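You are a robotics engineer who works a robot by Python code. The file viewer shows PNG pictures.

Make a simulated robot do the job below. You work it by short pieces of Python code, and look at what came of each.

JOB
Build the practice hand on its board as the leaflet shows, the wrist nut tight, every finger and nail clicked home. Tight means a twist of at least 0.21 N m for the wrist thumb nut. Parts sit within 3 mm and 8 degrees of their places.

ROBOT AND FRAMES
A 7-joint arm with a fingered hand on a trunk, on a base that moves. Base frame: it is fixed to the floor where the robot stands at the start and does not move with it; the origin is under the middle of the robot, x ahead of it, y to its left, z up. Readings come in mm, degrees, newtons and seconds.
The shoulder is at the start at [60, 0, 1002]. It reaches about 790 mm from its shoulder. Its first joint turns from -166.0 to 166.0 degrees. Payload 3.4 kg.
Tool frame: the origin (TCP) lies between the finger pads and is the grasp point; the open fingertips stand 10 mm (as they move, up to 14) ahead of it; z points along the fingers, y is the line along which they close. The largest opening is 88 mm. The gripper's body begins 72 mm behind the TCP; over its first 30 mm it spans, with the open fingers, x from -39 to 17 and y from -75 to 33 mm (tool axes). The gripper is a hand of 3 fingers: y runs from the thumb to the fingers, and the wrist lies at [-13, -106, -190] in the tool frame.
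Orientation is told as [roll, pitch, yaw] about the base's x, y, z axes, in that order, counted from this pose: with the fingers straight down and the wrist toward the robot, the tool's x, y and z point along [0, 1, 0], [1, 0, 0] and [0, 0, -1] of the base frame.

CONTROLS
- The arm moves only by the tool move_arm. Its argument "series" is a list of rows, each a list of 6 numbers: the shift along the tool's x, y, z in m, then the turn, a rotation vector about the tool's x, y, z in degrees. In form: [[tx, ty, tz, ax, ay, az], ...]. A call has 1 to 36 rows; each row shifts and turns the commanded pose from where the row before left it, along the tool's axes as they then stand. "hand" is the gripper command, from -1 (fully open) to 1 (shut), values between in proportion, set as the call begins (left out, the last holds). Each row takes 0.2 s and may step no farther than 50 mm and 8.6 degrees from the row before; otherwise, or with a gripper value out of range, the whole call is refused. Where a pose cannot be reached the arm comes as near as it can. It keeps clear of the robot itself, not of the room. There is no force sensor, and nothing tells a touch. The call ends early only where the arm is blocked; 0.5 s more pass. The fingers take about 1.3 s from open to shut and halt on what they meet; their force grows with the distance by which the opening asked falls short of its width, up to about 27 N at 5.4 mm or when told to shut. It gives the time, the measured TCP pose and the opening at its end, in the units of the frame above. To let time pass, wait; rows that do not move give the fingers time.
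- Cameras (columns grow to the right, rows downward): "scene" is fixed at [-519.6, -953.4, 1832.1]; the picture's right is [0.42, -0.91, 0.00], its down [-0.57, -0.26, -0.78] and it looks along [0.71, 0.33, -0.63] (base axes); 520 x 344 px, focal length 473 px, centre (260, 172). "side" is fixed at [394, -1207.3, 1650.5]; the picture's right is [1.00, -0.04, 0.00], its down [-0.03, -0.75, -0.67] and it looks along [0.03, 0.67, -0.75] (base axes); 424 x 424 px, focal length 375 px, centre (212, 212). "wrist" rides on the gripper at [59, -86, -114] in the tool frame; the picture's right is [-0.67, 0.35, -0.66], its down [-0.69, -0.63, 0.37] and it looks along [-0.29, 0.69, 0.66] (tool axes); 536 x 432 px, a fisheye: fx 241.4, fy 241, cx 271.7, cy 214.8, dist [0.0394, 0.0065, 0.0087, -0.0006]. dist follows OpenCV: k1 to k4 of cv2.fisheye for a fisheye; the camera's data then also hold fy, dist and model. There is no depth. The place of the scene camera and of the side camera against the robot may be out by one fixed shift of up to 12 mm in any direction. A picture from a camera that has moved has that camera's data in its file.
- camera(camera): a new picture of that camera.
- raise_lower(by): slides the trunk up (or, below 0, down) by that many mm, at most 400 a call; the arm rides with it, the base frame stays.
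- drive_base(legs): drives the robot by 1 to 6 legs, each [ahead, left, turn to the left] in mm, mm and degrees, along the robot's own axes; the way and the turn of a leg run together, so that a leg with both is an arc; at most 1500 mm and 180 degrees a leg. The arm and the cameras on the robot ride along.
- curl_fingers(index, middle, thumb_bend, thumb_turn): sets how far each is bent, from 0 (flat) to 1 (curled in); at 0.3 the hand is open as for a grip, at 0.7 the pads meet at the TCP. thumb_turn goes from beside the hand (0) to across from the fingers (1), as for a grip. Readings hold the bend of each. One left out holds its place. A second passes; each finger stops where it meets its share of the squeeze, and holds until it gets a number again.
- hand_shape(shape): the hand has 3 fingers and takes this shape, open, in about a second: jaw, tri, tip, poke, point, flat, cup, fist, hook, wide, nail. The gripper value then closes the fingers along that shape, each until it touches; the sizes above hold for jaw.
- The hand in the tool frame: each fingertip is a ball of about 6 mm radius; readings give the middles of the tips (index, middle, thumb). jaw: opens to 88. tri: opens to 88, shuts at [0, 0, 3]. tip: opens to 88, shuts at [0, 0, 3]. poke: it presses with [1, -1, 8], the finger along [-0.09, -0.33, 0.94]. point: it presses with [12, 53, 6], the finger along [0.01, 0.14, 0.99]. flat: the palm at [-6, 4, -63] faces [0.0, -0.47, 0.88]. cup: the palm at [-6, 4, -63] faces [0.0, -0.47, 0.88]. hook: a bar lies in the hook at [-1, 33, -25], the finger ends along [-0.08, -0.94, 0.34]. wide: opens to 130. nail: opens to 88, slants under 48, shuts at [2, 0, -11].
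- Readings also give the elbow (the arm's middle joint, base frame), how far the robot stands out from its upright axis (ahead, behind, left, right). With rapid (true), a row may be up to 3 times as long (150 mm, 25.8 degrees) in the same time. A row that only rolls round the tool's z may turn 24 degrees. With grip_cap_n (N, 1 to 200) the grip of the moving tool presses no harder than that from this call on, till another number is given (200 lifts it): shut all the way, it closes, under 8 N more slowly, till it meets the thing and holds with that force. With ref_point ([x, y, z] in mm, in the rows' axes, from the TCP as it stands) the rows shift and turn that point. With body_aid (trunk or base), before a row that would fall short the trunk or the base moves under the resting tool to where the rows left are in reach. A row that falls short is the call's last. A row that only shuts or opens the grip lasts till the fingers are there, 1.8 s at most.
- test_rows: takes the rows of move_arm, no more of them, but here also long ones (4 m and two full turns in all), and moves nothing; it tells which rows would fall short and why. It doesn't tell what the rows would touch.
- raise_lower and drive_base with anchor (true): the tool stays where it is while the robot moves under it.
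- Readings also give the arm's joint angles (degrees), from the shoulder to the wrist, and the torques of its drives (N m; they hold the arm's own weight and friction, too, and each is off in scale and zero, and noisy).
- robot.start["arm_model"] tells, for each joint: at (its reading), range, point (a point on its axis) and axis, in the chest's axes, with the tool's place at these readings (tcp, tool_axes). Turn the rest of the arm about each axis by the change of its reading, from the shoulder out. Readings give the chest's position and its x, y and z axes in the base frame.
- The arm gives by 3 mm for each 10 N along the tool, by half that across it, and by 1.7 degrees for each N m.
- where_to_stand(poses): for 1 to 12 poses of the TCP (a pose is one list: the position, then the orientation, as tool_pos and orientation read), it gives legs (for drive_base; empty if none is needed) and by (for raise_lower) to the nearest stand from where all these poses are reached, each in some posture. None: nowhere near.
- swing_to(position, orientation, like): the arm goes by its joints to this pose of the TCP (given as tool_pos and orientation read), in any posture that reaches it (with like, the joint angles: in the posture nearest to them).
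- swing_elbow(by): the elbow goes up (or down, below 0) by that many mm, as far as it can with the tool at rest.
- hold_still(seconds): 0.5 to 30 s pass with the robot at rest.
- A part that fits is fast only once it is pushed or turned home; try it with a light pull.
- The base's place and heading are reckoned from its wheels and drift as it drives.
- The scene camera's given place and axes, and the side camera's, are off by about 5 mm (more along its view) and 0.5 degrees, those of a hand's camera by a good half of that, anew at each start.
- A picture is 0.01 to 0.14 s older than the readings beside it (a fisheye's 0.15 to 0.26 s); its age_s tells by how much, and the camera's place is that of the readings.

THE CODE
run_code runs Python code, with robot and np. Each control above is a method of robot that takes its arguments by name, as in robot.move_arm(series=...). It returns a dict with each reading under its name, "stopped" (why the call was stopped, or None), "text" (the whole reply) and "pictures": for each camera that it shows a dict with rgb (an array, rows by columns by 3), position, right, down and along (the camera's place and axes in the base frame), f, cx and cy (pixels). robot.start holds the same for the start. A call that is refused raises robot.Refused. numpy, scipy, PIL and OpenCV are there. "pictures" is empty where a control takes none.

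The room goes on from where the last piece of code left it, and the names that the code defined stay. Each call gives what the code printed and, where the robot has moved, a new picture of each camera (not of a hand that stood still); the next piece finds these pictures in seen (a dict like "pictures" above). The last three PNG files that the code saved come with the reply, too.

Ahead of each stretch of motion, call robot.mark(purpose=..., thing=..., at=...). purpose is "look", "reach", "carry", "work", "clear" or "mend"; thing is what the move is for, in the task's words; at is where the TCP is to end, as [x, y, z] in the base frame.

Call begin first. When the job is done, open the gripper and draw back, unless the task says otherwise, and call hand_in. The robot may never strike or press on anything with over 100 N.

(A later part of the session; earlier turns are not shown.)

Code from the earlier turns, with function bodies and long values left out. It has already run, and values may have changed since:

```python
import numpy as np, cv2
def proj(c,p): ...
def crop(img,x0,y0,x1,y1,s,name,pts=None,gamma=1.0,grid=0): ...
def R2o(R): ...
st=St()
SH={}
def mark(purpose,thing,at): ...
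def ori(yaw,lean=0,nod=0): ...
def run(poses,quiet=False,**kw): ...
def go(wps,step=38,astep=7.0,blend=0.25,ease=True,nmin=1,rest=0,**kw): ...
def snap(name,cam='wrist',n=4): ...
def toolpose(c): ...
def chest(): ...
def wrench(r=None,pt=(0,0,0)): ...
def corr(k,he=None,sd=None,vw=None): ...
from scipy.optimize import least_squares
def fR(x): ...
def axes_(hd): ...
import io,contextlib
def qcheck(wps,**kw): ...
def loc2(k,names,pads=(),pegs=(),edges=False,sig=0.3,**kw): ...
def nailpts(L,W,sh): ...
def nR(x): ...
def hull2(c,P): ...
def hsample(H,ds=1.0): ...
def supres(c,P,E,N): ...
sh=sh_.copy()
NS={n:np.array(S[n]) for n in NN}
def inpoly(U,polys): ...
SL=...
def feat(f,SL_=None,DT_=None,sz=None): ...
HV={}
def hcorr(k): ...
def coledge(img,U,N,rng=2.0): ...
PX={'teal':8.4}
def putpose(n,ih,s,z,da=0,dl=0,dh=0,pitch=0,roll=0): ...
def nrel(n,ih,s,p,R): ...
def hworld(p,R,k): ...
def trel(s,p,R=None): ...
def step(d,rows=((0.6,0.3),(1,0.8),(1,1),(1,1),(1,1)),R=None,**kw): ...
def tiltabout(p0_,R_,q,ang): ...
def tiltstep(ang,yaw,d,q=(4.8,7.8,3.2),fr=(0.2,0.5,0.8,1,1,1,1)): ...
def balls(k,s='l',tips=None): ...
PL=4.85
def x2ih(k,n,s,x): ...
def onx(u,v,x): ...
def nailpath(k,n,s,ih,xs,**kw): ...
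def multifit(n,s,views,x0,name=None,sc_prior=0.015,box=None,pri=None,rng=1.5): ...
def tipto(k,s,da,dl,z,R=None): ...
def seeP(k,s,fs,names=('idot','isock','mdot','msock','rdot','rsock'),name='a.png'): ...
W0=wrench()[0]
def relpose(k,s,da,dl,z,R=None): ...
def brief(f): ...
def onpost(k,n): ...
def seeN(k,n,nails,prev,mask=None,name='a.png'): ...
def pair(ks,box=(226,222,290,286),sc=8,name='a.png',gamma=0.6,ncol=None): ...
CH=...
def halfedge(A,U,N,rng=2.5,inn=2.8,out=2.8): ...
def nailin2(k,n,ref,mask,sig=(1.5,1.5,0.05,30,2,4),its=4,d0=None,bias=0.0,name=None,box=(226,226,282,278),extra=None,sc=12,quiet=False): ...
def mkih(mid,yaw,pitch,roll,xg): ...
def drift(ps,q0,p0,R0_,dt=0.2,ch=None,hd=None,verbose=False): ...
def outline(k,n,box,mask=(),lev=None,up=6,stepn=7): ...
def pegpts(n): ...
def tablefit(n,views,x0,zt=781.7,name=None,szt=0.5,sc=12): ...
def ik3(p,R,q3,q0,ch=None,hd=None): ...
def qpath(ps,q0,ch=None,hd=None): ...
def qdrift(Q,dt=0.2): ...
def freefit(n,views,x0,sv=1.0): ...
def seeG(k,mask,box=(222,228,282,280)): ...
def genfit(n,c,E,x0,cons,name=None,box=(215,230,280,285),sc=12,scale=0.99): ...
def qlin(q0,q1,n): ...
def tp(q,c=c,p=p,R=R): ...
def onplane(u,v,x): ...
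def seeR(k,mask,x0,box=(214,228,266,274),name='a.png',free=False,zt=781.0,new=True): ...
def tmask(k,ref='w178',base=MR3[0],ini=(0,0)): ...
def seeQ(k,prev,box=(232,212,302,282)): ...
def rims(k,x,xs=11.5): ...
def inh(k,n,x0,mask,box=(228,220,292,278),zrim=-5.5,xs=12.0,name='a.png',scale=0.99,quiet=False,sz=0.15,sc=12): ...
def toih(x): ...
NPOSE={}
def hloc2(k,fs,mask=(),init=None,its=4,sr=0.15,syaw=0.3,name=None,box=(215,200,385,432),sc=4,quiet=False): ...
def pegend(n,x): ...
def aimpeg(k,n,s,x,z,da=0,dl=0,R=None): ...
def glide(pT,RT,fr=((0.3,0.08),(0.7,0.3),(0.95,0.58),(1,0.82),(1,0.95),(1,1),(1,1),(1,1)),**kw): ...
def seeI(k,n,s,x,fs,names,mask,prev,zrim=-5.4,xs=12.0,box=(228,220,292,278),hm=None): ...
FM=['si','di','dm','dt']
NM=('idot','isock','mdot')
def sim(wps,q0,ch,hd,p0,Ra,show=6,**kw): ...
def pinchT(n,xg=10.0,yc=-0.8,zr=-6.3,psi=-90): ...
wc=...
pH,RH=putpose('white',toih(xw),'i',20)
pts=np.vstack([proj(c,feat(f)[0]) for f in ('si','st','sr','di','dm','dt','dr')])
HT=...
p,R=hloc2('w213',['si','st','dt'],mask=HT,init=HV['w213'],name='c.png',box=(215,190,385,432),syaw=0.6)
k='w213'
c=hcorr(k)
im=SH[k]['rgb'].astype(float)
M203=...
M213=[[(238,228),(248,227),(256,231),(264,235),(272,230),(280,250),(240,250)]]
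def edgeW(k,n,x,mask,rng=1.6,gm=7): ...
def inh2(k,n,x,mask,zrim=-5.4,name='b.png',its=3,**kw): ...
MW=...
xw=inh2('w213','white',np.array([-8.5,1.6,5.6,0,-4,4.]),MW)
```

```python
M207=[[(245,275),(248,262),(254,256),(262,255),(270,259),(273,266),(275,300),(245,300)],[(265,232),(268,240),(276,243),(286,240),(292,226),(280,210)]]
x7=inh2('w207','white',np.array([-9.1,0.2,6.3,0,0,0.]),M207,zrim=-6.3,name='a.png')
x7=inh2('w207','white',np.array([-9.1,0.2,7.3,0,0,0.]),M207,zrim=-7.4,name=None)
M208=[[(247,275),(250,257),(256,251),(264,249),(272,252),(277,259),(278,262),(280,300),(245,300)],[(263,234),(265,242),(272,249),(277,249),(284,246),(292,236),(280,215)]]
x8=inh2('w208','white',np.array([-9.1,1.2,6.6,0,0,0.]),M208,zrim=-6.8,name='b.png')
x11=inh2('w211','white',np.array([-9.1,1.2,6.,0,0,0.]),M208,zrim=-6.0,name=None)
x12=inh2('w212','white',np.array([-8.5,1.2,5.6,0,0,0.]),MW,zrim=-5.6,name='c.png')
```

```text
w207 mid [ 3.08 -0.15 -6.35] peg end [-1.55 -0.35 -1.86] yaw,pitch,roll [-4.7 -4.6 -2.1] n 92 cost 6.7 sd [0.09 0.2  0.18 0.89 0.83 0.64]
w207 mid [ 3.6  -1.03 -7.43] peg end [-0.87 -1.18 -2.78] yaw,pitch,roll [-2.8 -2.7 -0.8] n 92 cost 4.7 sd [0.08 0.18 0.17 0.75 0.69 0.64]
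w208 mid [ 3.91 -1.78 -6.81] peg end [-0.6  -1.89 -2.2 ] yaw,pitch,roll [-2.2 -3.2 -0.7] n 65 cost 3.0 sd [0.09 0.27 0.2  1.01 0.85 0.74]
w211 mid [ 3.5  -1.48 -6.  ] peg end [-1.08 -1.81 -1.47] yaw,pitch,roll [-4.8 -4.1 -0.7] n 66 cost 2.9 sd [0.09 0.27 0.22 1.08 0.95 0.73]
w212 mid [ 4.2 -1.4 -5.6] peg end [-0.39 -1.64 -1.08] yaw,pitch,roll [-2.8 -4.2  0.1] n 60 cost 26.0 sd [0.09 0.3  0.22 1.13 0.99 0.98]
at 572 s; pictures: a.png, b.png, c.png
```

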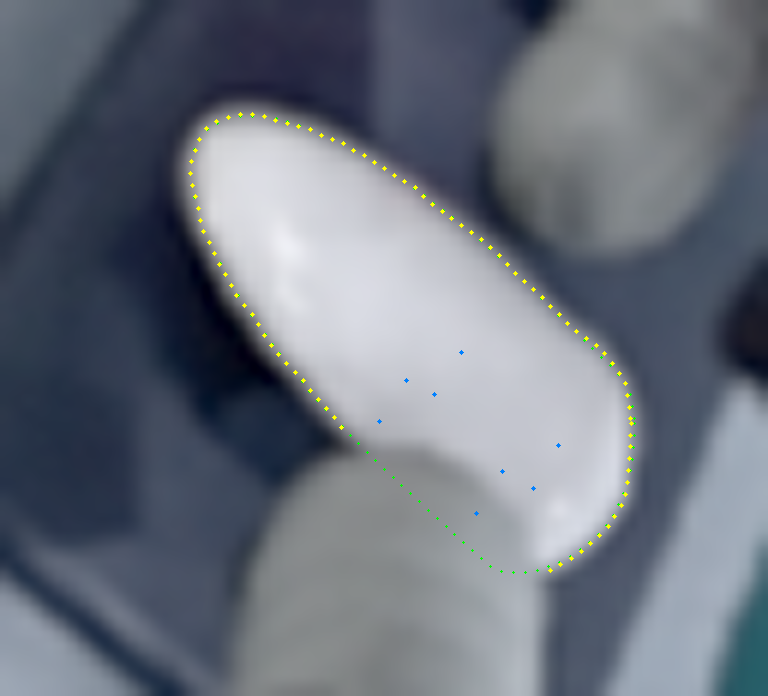

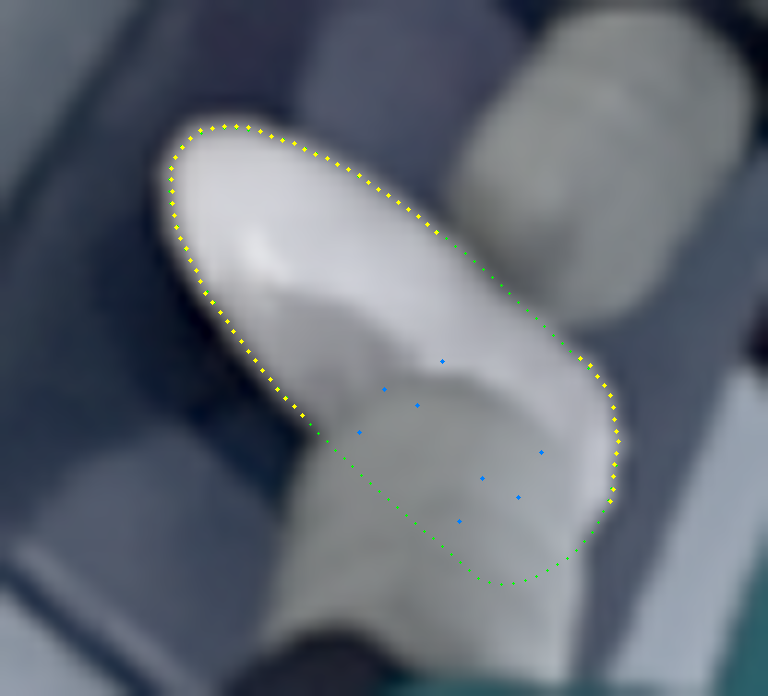

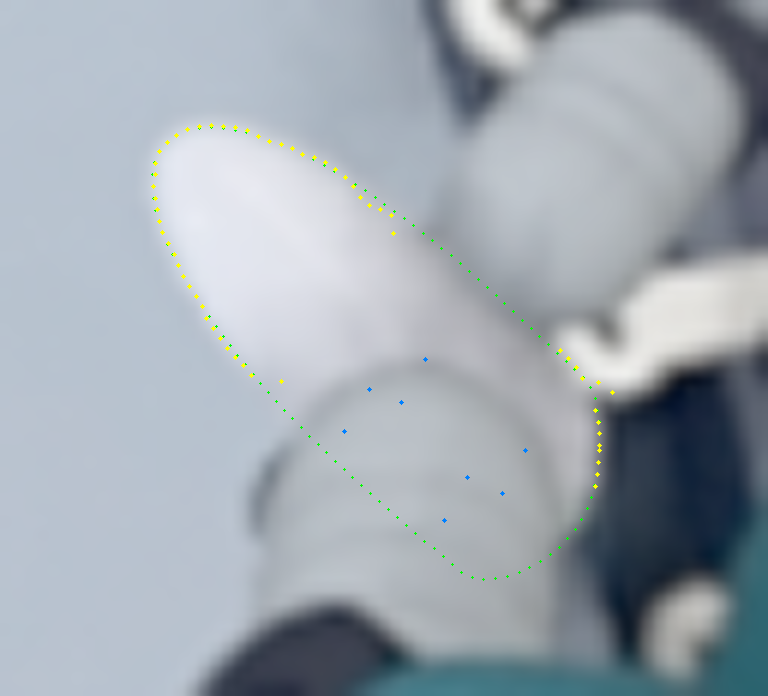

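```python
def landmark(k,n,s,mask,x0=(0.4,0,0.4,0,0,0,1.0)):
    o,hd=SL[s]; a,l=axes_(hd); B=nailpts(*NS[n],sh); c=hcorr(k); im=c['rgb'].astype(float); x=np.array(x0,float)
    W=lambda x:(B*x[6]-[PX[n],0,0])@nR([0,0,0,hd+180+x[3],x[4],x[5]]).T+o+x[0]*a+x[1]*l+[0,0,x[2]]
    for it in range(3):
        U,N=hsample(hull2(c,W(x)),1.3); E,g=halfedge(CH[n](im),U,N,2.5 if it==0 else 1.3); m=~inpoly(U,mask)&(g>0.45*np.median(g))
        sol=least_squares(lambda x:np.r_[supres(c,W(x),E[m],N[m])/0.35,(x-x0)/[1,0.4,0.8,3,3,4,0.03]],x,loss='soft_l1',f_scale=1.5); x=sol.x
    NPOSE[s]=(n,W(x)); print('landmark',n,x.round(2),'rms',np.sqrt(np.mean(sol.fun**2)).round(2),m.sum())
WN=[[(238,228),(248,226),(256,230),(262,233),(265,229),(272,226),(282,246),(280,262),(250,258),(241,245)]]
landmark('w213','pink','m',WN)
hv=HV['w213'].copy(); p_,R_=hloc2('w213',['nm','st','dt'],mask=HT+WN,init=hv,syaw=0.6); HV['w213']=hv
xw_true=xw.copy(); 
def adj(n,x,ypr,xs=7.75):
    y=x.copy(); c0=x[:3]+nR(x)@[xs,0,0]; y[3:]=ypr; y[:3]=c0-nR(y)@[xs,0,0]; return y
xa=adj('white',xw,[-4,-1,1.0]); print(pegend('white',xw),pegend('white',xa))
pP,RP=putpose('white',toih(xa),'i',PL+3.0,da=0.1,dl=-0.1); print(pP,R2o(RP))
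pc,Rc=hworld(pP,RP,'w213'); print(pc-st.cp,R2o(Rc)); print(qcheck([(pc-[0,0,8],Rc)]))
```

```text
landmark pink [ 0.16 -0.01  0.31 -0.41 -0.24  2.02  1.  ] rms 0.33 52
hloc w213 [-2.22  0.3  -1.25  0.08  0.03 -0.18] rms 0.37 sd [0.18 0.18 0.16 0.15 0.09 0.11] tool [691.08 192.52 835.02] [  3.94  -4.31 100.46] [35, 20, 20]
[-0.78 -2.02 -1.03] [-0.31 -2.18 -1.  ]
[693.26 192.25 820.11] [  0.93  -1.07 104.73]
[  2.04  -0.3  -14.87] [  0.98  -0.71 104.97]
("min clearance 33 ('cam', 'lamp') at [694.0, 192.0, 810.0] | end 33 ('cam', 'lamp') ik err 0.0 q [ -38.   75.  -16.   46. -119.  -62.   80.] elbow [ 482.  -42. 1120.]", array([ -37.78,   74.69,  -15.83,   45.82, -119.46,  -62.07,   79.7 ]))
at 572 s; pictures: none, as the robot has not moved
```

```python
ai,li=axes_(SL['i'][1])
def seeW(k,n,s,x,fs,mask,hm,prev,ypr=None,zrim=-5.4,syaw=0.5):
    snap(k); print(st.r['fingertips'],st.r['width'],'read-cmd',np.round(st.p-st.cp,1),'F',np.round(wrench()[0]-W0,1),'t',st.r['time_s'])
    x=inh2(k,n,x,mask,zrim=zrim,name='a.png')
    p,R=hloc2(k,fs,mask=hm,init=HV[prev],name='c.png',box=(215,170,400,432),syaw=syaw)
    print('PEG END',trel(s,p+R@pegend(n,x)),'nail',nrel(n,toih(x),s,p,R),'located-cmd',(p-st.cp).round(1))
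    if ypr is not None: print('PEG END (assumed pose)',trel(s,p+R@pegend(n,adj(n,x,ypr))))
    pair([prev,k],box=(222,212,312,302),sc=7,name='b.png',gamma=0.6); return x
glide(pc,Rc,fr=((0.3,0.12),(0.7,0.38),(0.95,0.66),(1,0.88),(1,1),(1,1),(1,1)))
xw=seeW('w214','white','i',xw,['nm','st','dt'],MW,HT+WN,'w213',ypr=[-4,-1,1])
```

```text
[[3.2, 7.9, -10.5], [-6.5, -2.3, -44.6], [3.2, -11.1, -11.6]] 5.6 read-cmd [-0.6  1.7  1.9] F [ 0.3  0.5 -0.6] t 573.8
w214 mid [ 4.03 -1.06 -5.4 ] peg end [-0.56 -1.41 -0.88] yaw,pitch,roll [-6.  -4.3 -1.6] n 62 cost 5.8 sd [0.09 0.29 0.24 1.22 1.1  0.81]
hloc w214 [-1.87  0.63  0.15  0.09  0.06 -0.07] rms 1.62 sd [0.18 0.16 0.14 0.15 0.08 0.11] tool [692.38 192.53 820.48] [  1.07  -0.79 104.92] [39, 20, 20]
PEG END [-0.51  1.13  3.27] nail [-0.78  0.94  8.11 -1.9  -3.15 -2.27] located-cmd [-1.4  1.   2.1]
PEG END (assumed pose) [-0.79  0.92  3.26]
at 574 s; pictures: scene, wrist, side, a.png, c.png, b.png
```

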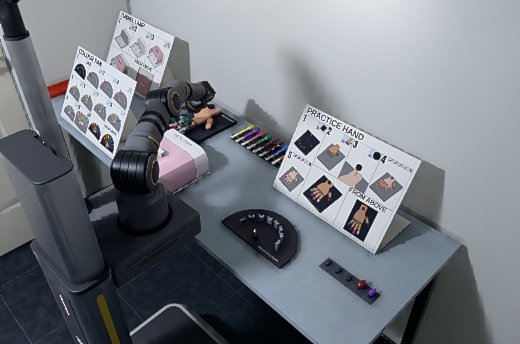

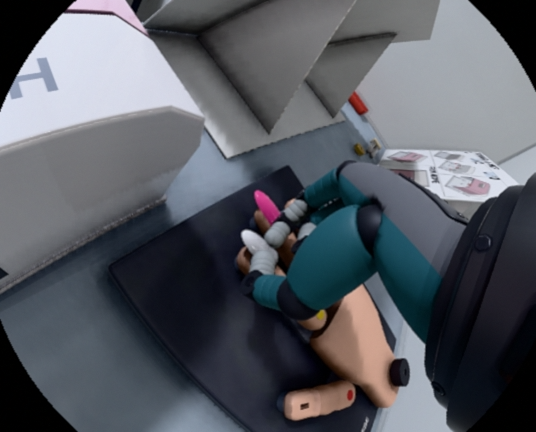

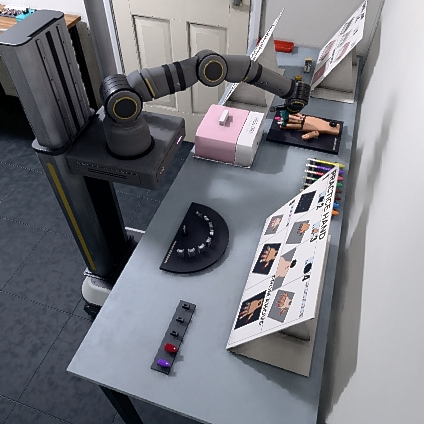

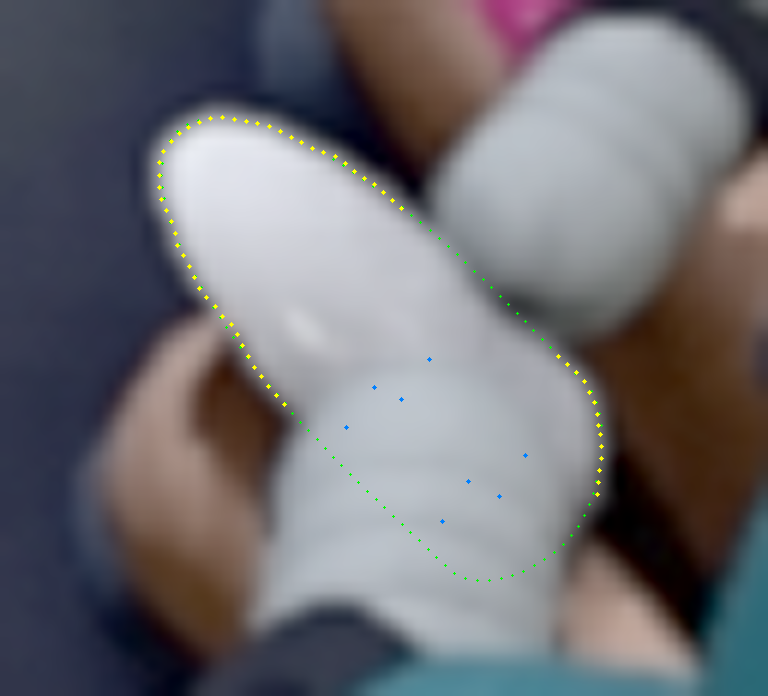

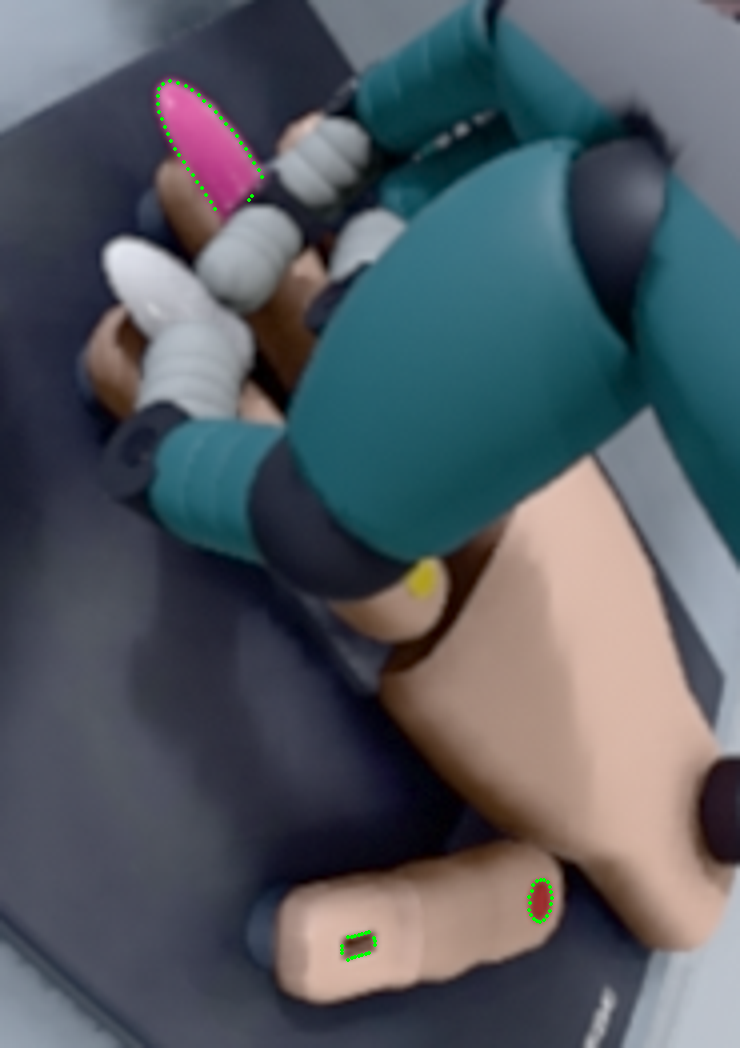

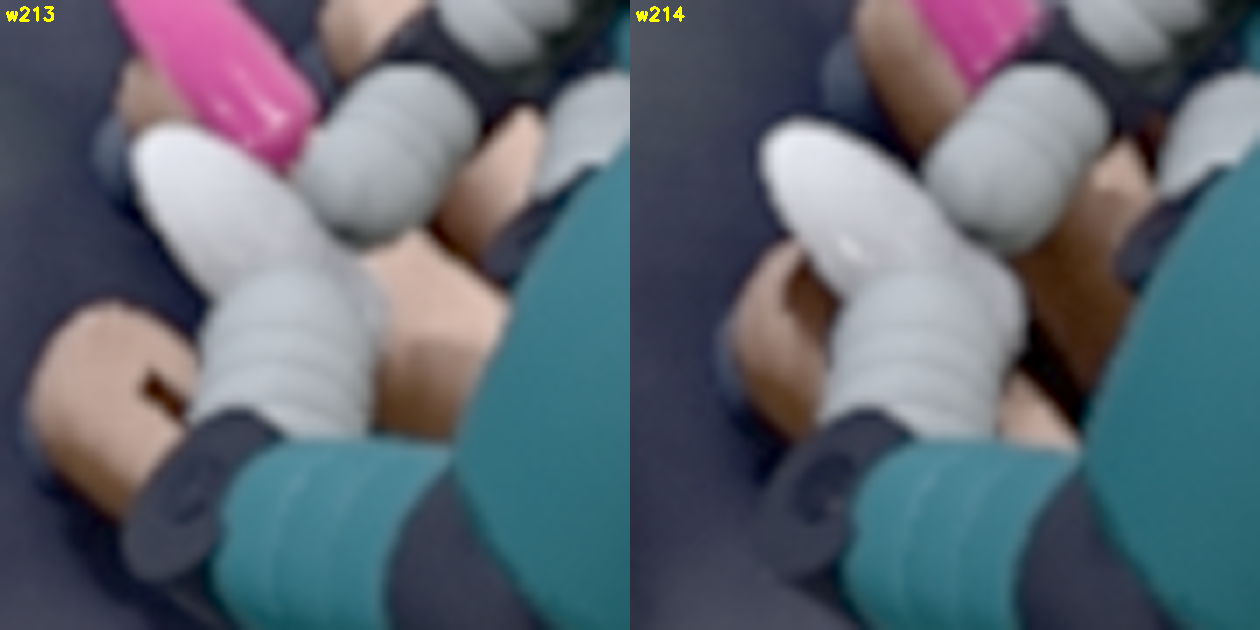

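```python
IDX=[[(262,236),(266,226),(272,220),(277,215),(282,208),(288,200),(300,192),(320,200),(292,246),(272,250)]]
HT2=[[(248.5,270),(249,260),(254,252),(262,248),(275,246),(300,240),(330,170),(420,200),(420,300),(372,276),(345,294),(325,308),(318,311),(316,317),(308,321),(296,322),(280,316),(256,310),(237,292),(238,280),(243,274.5)]]
k='w214'
for fs in (['nm','st','dt'],['nm','st','dt','di'],['nm','di'],['st','dt','di']):
    p,R=hloc2(k,fs,mask=HT2+IDX,init=HV['w214'],syaw=0.5); print('   PEG END',trel('i',p+R@pegend('white',xw)))
p,R=hloc2(k,['nm','st','dt','di'],mask=HT2+IDX,init=HV['w214'],syaw=0.5,name='c.png',box=(215,170,400,432))
```

```text
hloc w214 [-2.01  0.58  0.2   0.02  0.05 -0.07] rms 0.32 sd [0.17 0.16 0.14 0.14 0.08 0.1 ] tool [692.24 192.48 820.52] [  1.07  -0.72 104.91] [35, 20, 20]
   PEG END [-0.66  1.1   3.32]
hloc w214 [-1.91  0.55  0.15  0.05  0.08 -0.05] rms 0.48 sd [0.16 0.16 0.14 0.14 0.08 0.1 ] tool [692.35 192.46 820.48] [  1.09  -0.76 104.94] [35, 20, 20, 12]
   PEG END [-0.56  1.06  3.27]
hloc w214 [-2.23  0.08  0.48  0.01  0.05 -0.49] rms 0.36 sd [0.22 0.31 0.29 0.15 0.15 0.22] tool [692.03 191.99 820.81] [  1.08  -0.71 104.5 ] [35, 11]
   PEG END [-0.97  0.66  3.6 ]
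hloc w214 [-1.25  0.77 -0.88  0.06 -0.18  0.02] rms 0.36 sd [0.35 0.27 0.41 0.14 0.13 0.13] tool [693.01 192.68 819.45] [  0.84  -0.7  105.01] [20, 20, 11]
   PEG END [0.13 1.16 2.25]
hloc w214 [-1.91  0.55  0.15  0.05  0.08 -0.05] rms 0.48 sd [0.16 0.16 0.14 0.14 0.08 0.1 ] tool [692.34 192.46 820.48] [  1.09  -0.76 104.94] [35, 20, 20, 12]
at 574 s; pictures: c.png
```

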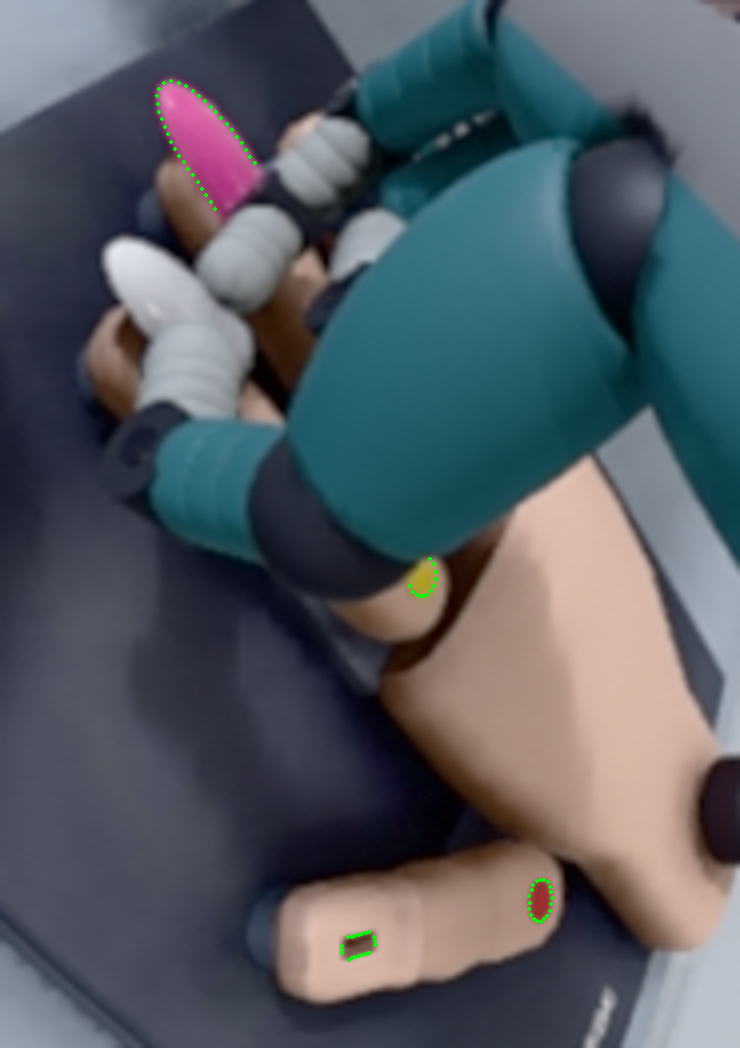

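```python
FI=['nm','st','dt','di']; HI=HT2+IDX
step(0.7*ai-1.15*li+[0,0,-2.8],rows=((0.7,0.3),(1,0.75),(1,1),(1,1)))
xw=seeW('w215','white','i',xw,FI,MW,HI,'w214',ypr=[-3.5,-1.5,0.5])
```

```text
[[3.2, 7.9, -10.5], [-6.5, -2.3, -44.6], [3.2, -11.1, -11.6]] 5.6 read-cmd [0.2 1.8 2.8] F [-1.4 -0.9 -0.3] t 574.7
w215 mid [ 4.   -1.09 -5.4 ] peg end [-0.64 -1.52 -0.94] yaw,pitch,roll [-6.7 -5.  -1.5] n 62 cost 5.8 sd [0.09 0.3  0.25 1.28 1.16 0.81]
hloc w215 [-1.97  0.15  0.71  0.09  0.07 -0.07] rms 0.48 sd [0.16 0.15 0.13 0.14 0.08 0.1 ] tool [693.42 191.54 818.73] [  1.06  -0.79 104.96] [37, 20, 20, 12]
PEG END [ 0.41 -0.14  1.57] nail [ 0.08 -0.3   6.4  -2.57 -3.83 -2.15] located-cmd [-1.3  1.   3.1]
PEG END (assumed pose) [ 0.11 -0.29  1.55]
at 575 s; pictures: scene, wrist, side, a.png, c.png, b.png
```

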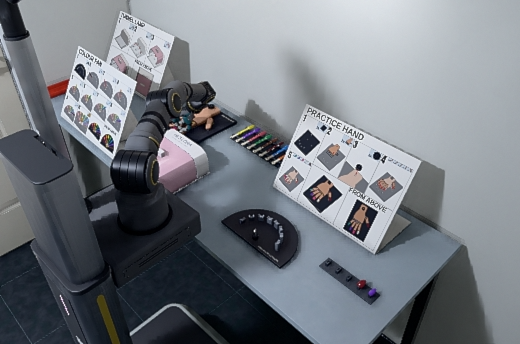

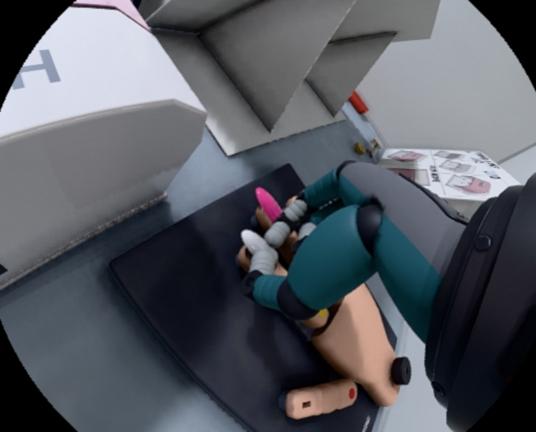

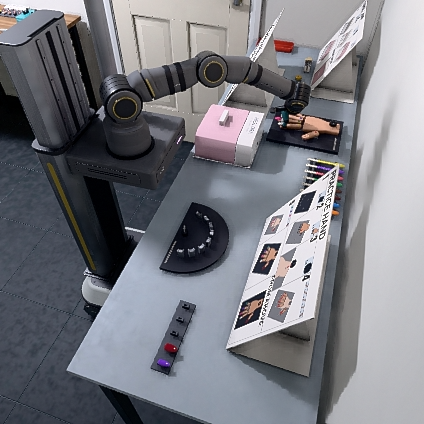

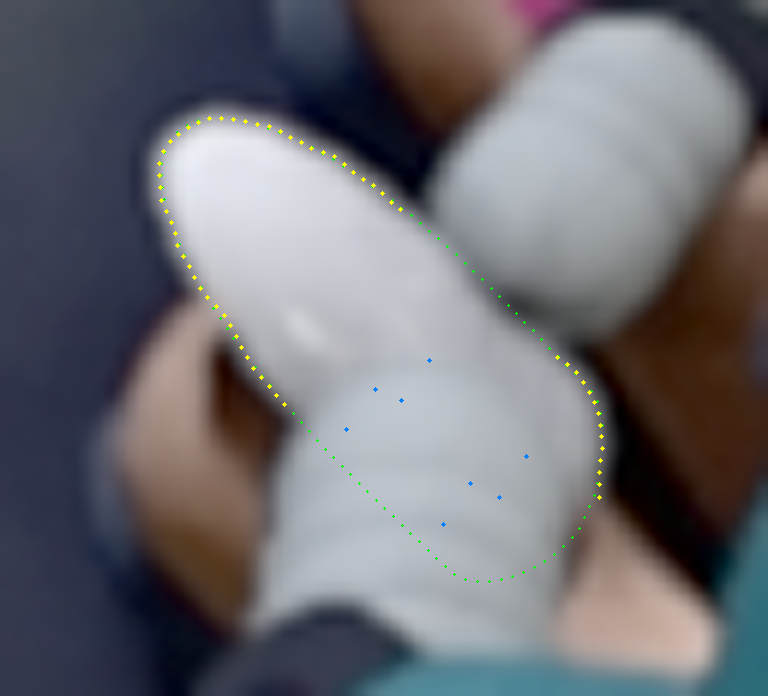

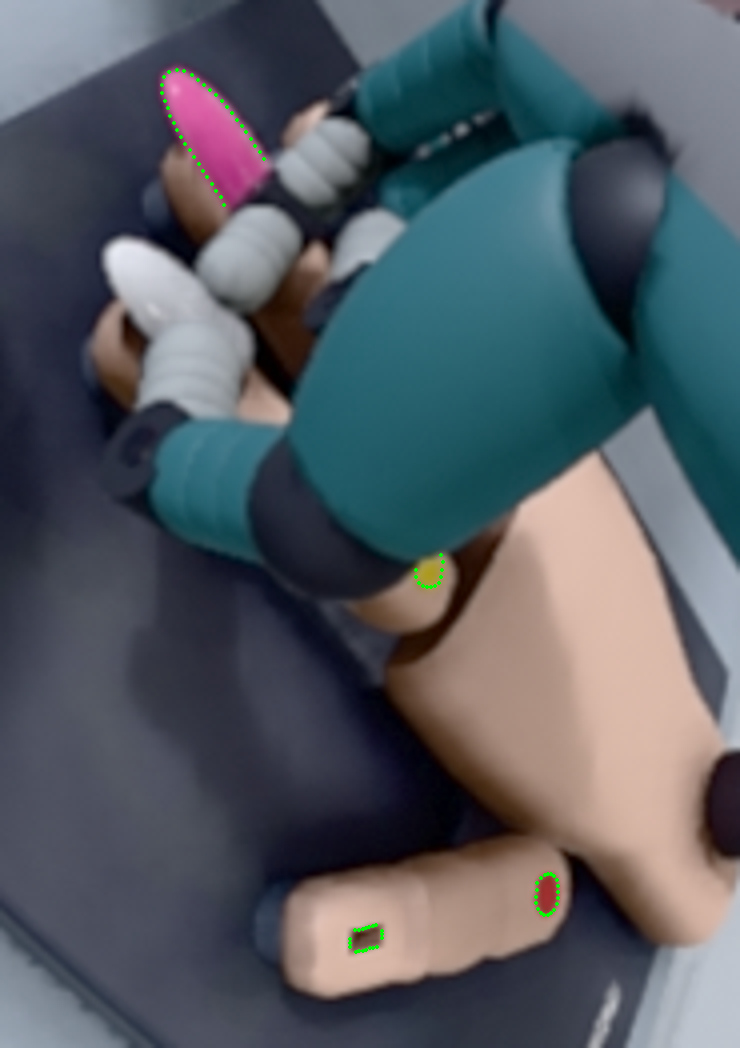

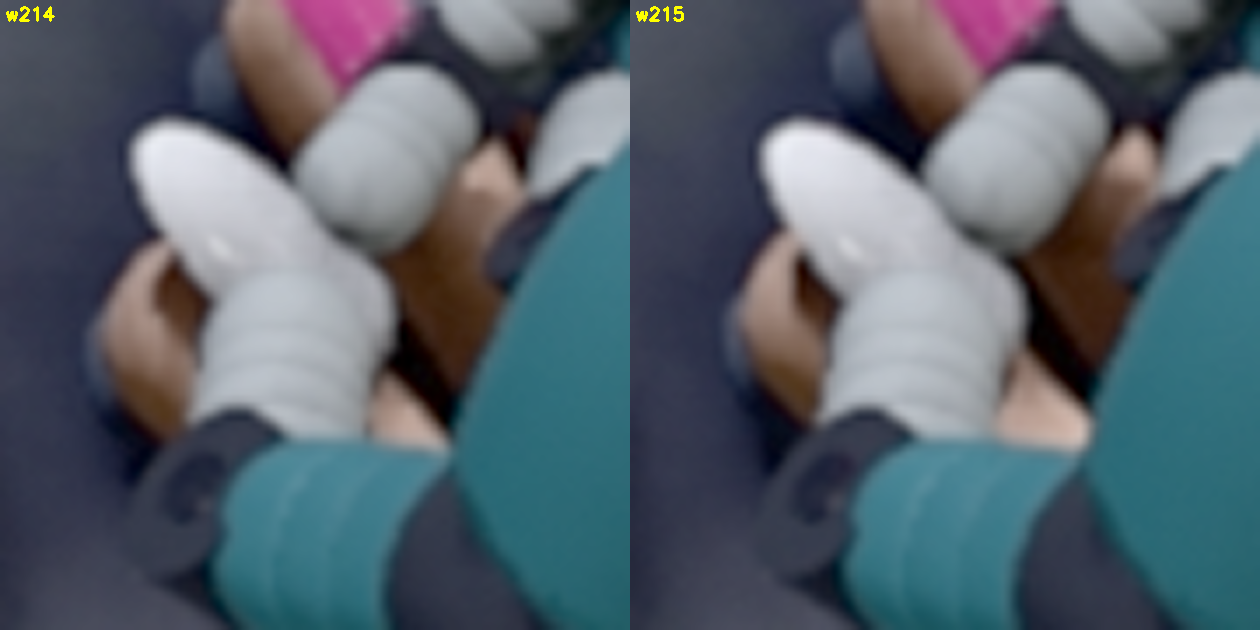

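```python
step(-0.2*ai+0.1*li+[0,0,-3.4],rows=((0.7,0.25),(1,0.55),(1,0.8),(1,1),(1,1)))
xw=seeW('w216','white','i',xw,FI,MW,HI,'w215',ypr=[-3.5,-1.5,0.5])
```

```text
[[3.2, 7.9, -10.5], [-6.5, -2.3, -44.6], [2.5, -10.6, -11.7]] 6.0 read-cmd [-0.9  1.7  2.6] F [-0.7 -1.8  0.1] t 575.8
w216 mid [ 4.02 -1.08 -5.4 ] peg end [-0.56 -1.5  -0.88] yaw,pitch,roll [-6.4 -4.3 -1. ] n 63 cost 3.8 sd [0.09 0.28 0.24 1.19 1.09 0.78]
hloc w216 [-1.51  0.03  0.52  0.04  0.02 -0.18] rms 0.48 sd [0.16 0.15 0.13 0.13 0.08 0.1 ] tool [693.42 191.61 814.27] [  0.96  -0.76 104.81] [35, 20, 20, 14]
PEG END [ 0.34 -0.06 -2.94] nail [ 0.06 -0.2   1.9  -2.37 -3.25 -1.68] located-cmd [-1.1  1.   2.1]
PEG END (assumed pose) [ 0.1  -0.18 -2.95]
at 576 s; pictures: scene, wrist, side, a.png, c.png, b.png
```

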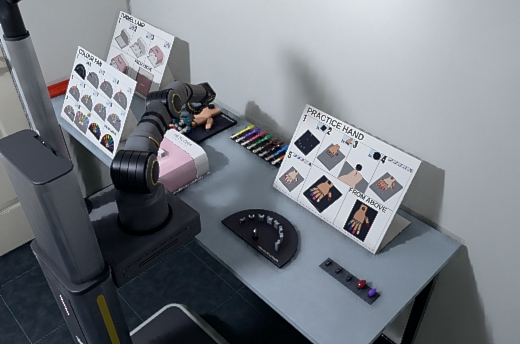

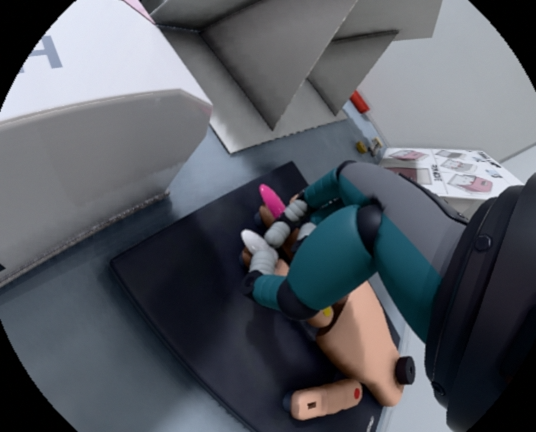

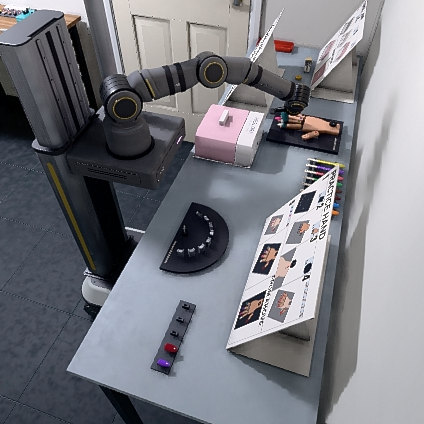

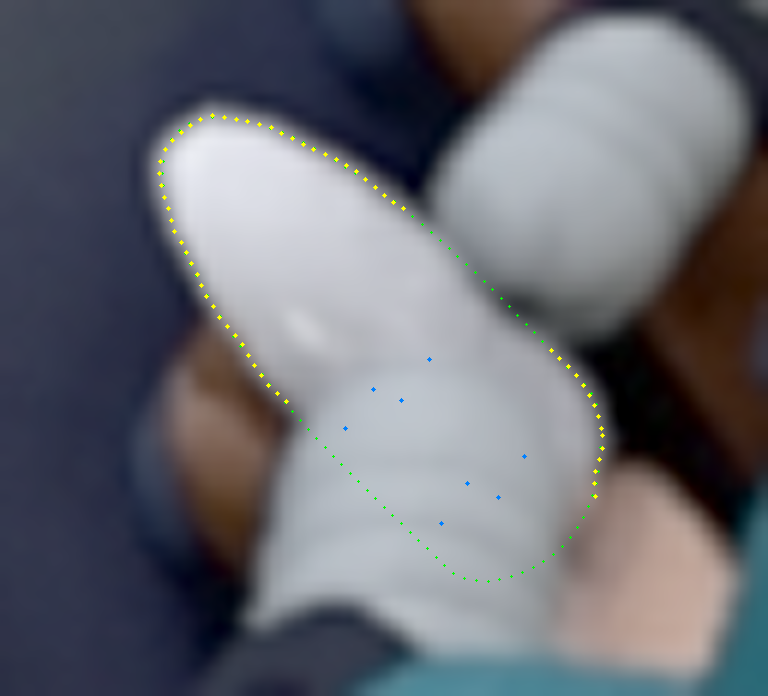

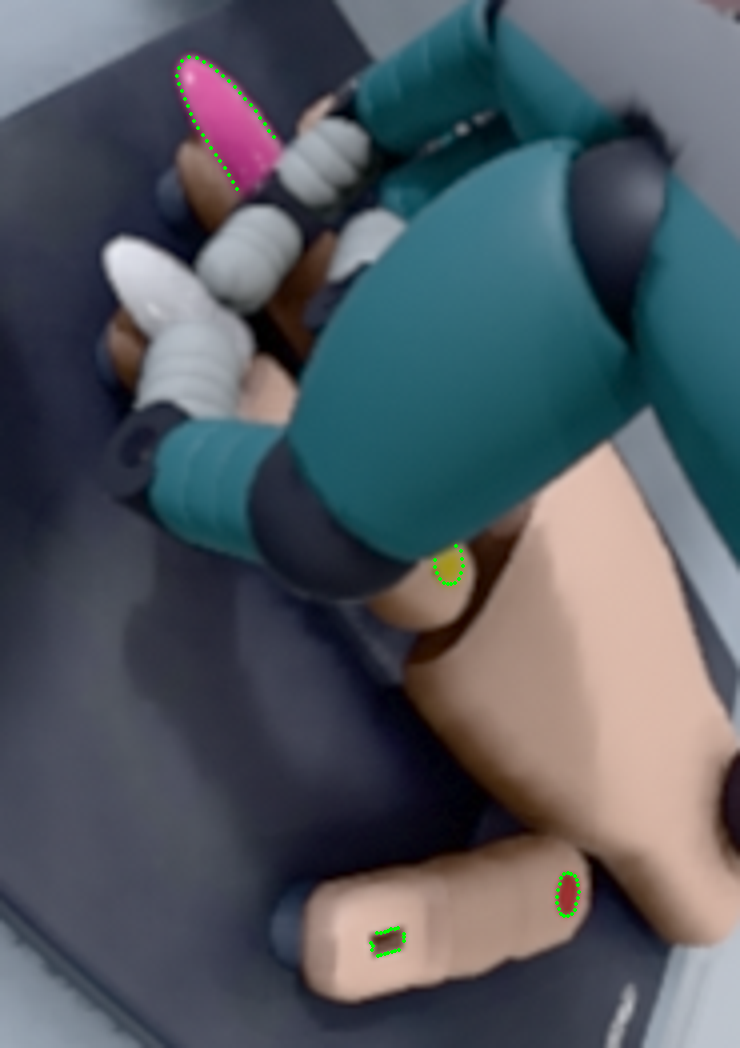

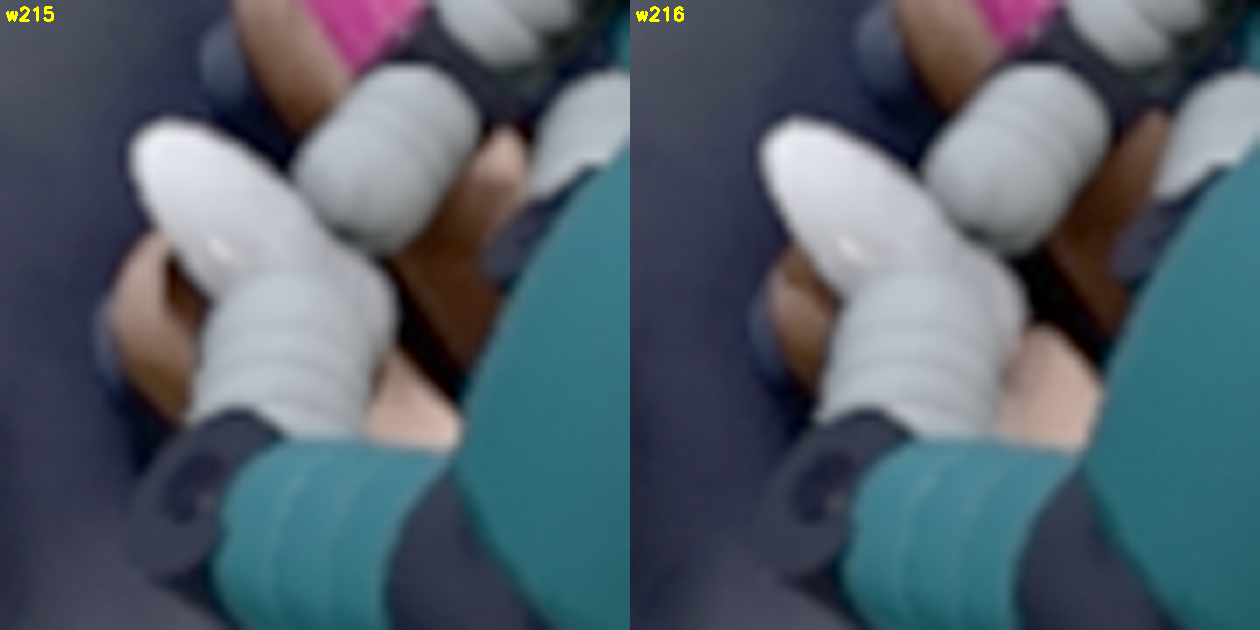

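```python
step([0,0,-1.8],rows=((1,0.5),(1,1),(1,1)))
xw=seeW('w217','white','i',xw,FI,MW,HI,'w216',ypr=[-3.5,-1.5,0.5])
```

```text
[[3.2, 7.9, -10.5], [-6.5, -2.3, -44.6], [2.5, -10.6, -11.7]] 6.4 read-cmd [-0.6  1.3  3. ] F [-1.3 -0.6  2.5] t 576.5
w217 mid [ 3.92 -1.23 -5.4 ] peg end [-0.63 -1.63 -0.85] yaw,pitch,roll [-5.2 -3.9 -0.1] n 63 cost 2.2 sd [0.09 0.28 0.23 1.15 1.02 0.77]
hloc w217 [-1.65 -0.2  -0.21  0.    0.07 -0.01] rms 0.47 sd [0.15 0.15 0.13 0.13 0.08 0.1 ] tool [693.25 191.56 813.39] [  1.01  -0.9  104.96] [35, 20, 20, 14]
PEG END [ 0.25 -0.2  -3.86] nail [ 0.   -0.27  0.98 -0.96 -2.86 -0.89] located-cmd [-1.2  1.   3. ]
PEG END (assumed pose) [ 0.04 -0.24 -3.87]
at 577 s; pictures: scene, wrist, side, a.png, c.png, b.png
```

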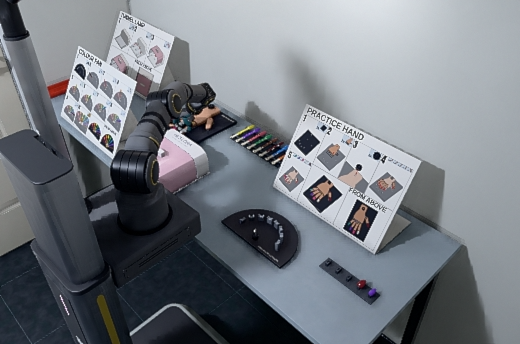

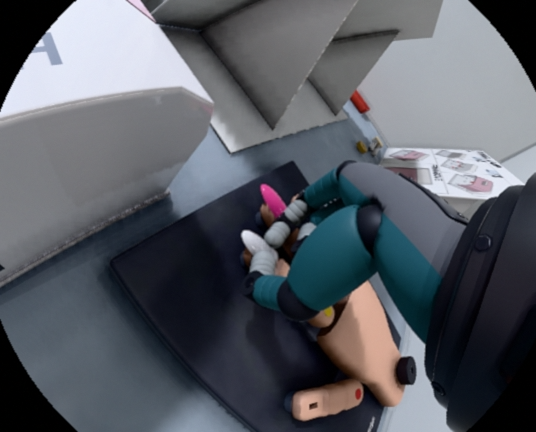

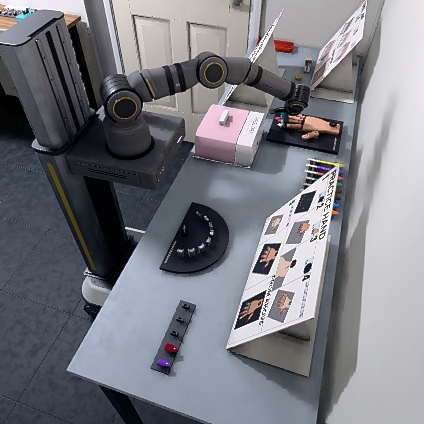

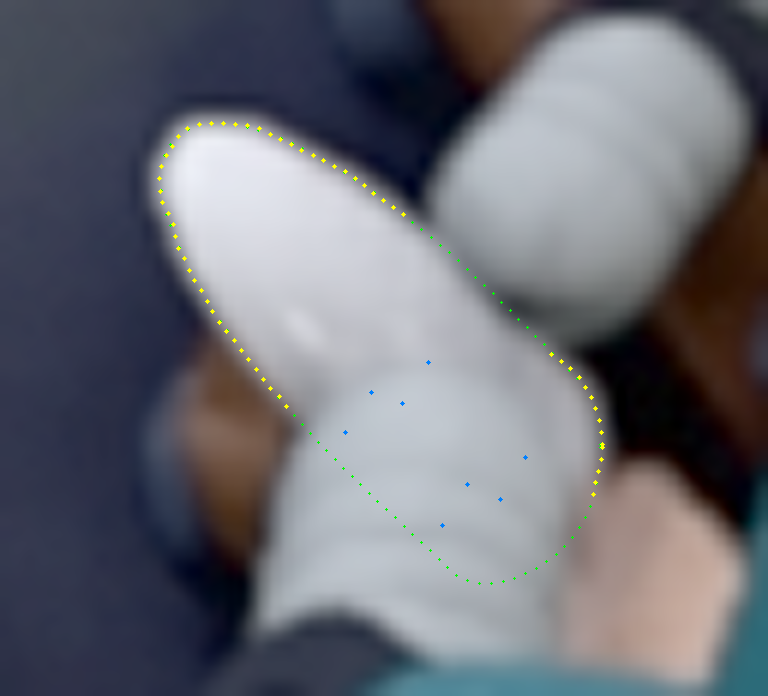

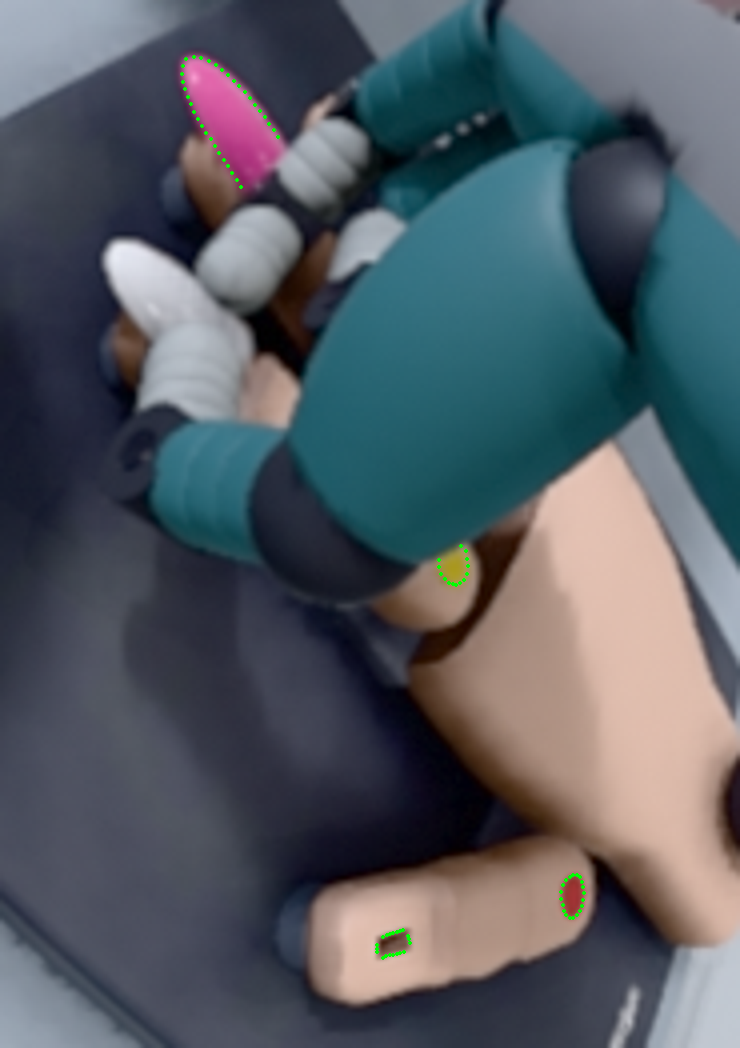

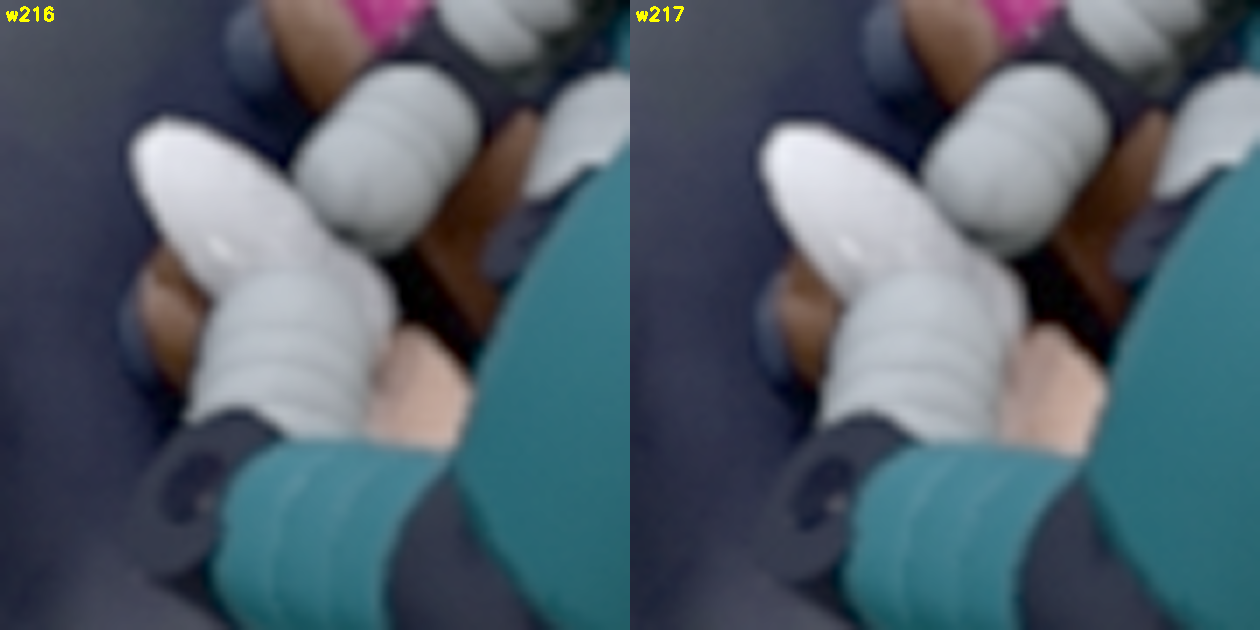

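```python
mark('clear','white nail',st.cp+[0,0,28])
pa=st.cp.copy()
run([(pa+[0,0,z],st.cR) for z in (0.3,0.8,1.2,1.6)],quiet=True,hand=1-2*17/88)
print(st.r['fingertips'],st.r['width'])
snap('w218'); pair(['w217','w218'],box=(222,212,312,302),sc=7,name='b.png',gamma=0.6)
pT,RT=pinchT('purple'); print(pT,R2o(RT))
w3=[(st.cp+[0,0,12],st.cR),(st.cp+[2,-2,28],st.cR),(np.array([712,130,865.]),ori(80)),(np.array([715,0,875.]),ori(40)),(np.array([668,-250,868.]),ori(-22)),(np.array([608,-560,862.]),ori(-78)),(pT+[3,30,48],RT),(pT+[0,0,22],RT)]
print(qcheck(w3,step=36,astep=7)); ch,hd=chest(); ps,Q=sim(w3+[(pT,RT)],st.q,ch,hd,st.cp,st.cR,show=4,step=36,astep=7); print(len(ps),ch)
```

```text
[[1.6, 14.6, -9.7], [-7.4, -3.8, -41.1], [2.5, -15.6, -12.3]] 16.9
[ 585.37 -749.4   792.9 ] [  0.     0.   -91.28]
("min clearance 44 ('cam', 'lamp') at [696.0, 187.0, 825.0] | end 111 ('cam', 'leaf') ik err 0.0 q [ 52.  71. -10.  51. -25.  31.  58.] elbow [ 430. -400. 1137.]", array([ 51.73,  70.68, -10.28,  51.34, -25.25,  31.13,  58.  ]))
1 [696. 187. 826.] [  1.  -1. 104.] [ -38.   71.  -16.   49. -119.  -62.   80.] 0.0
5 [712. 122. 865.] [ 0. -0. 78.] [ -39.   51.  -20.   81. -111.  -45.   83.] 0.0
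9 [714.  33. 872.] [ 0.  0. 50.] [-38.  38. -22. 104. -98. -28.  83.] 0.0
13 [702. -71. 873.] [ 0.  0. 22.] [-37.  29. -28. 121. -74. -16.  74.] 0.0
17 [ 681. -183.  870.] [ 0.  0. -5.] [-44.  28. -45. 131. -49. -13.  67.] 0.0
21 [ 657. -309.  867.] [  0.   0. -33.] [-36.  31. -51. 132. -42.  -9.  73.] 0.0
25 [ 629. -449.  864.] [  0.   0. -58.] [ -7.  33. -41. 123. -43.  -1.  79.] 0.0
29 [ 605. -589.  858.] [  0.   0. -80.] [ 25.  42. -24. 100. -34.  14.  73.] 0.0
33 [ 588. -727.  828.] [  0.   0. -91.] [ 48.  64. -12.  62. -26.  28.  61.] 0.0
35 [ 585. -749.  793.] [  0.   0. -91.] [ 52.  74. -11.  49. -25.  30.  59.] 0.0
max step [ 8.6  7.5  4.6 11.8  8.   4.9  4. ]
35 [ 211.84 -197.64 1082.55]
at 579 s; pictures: scene, wrist, side, b.png
```

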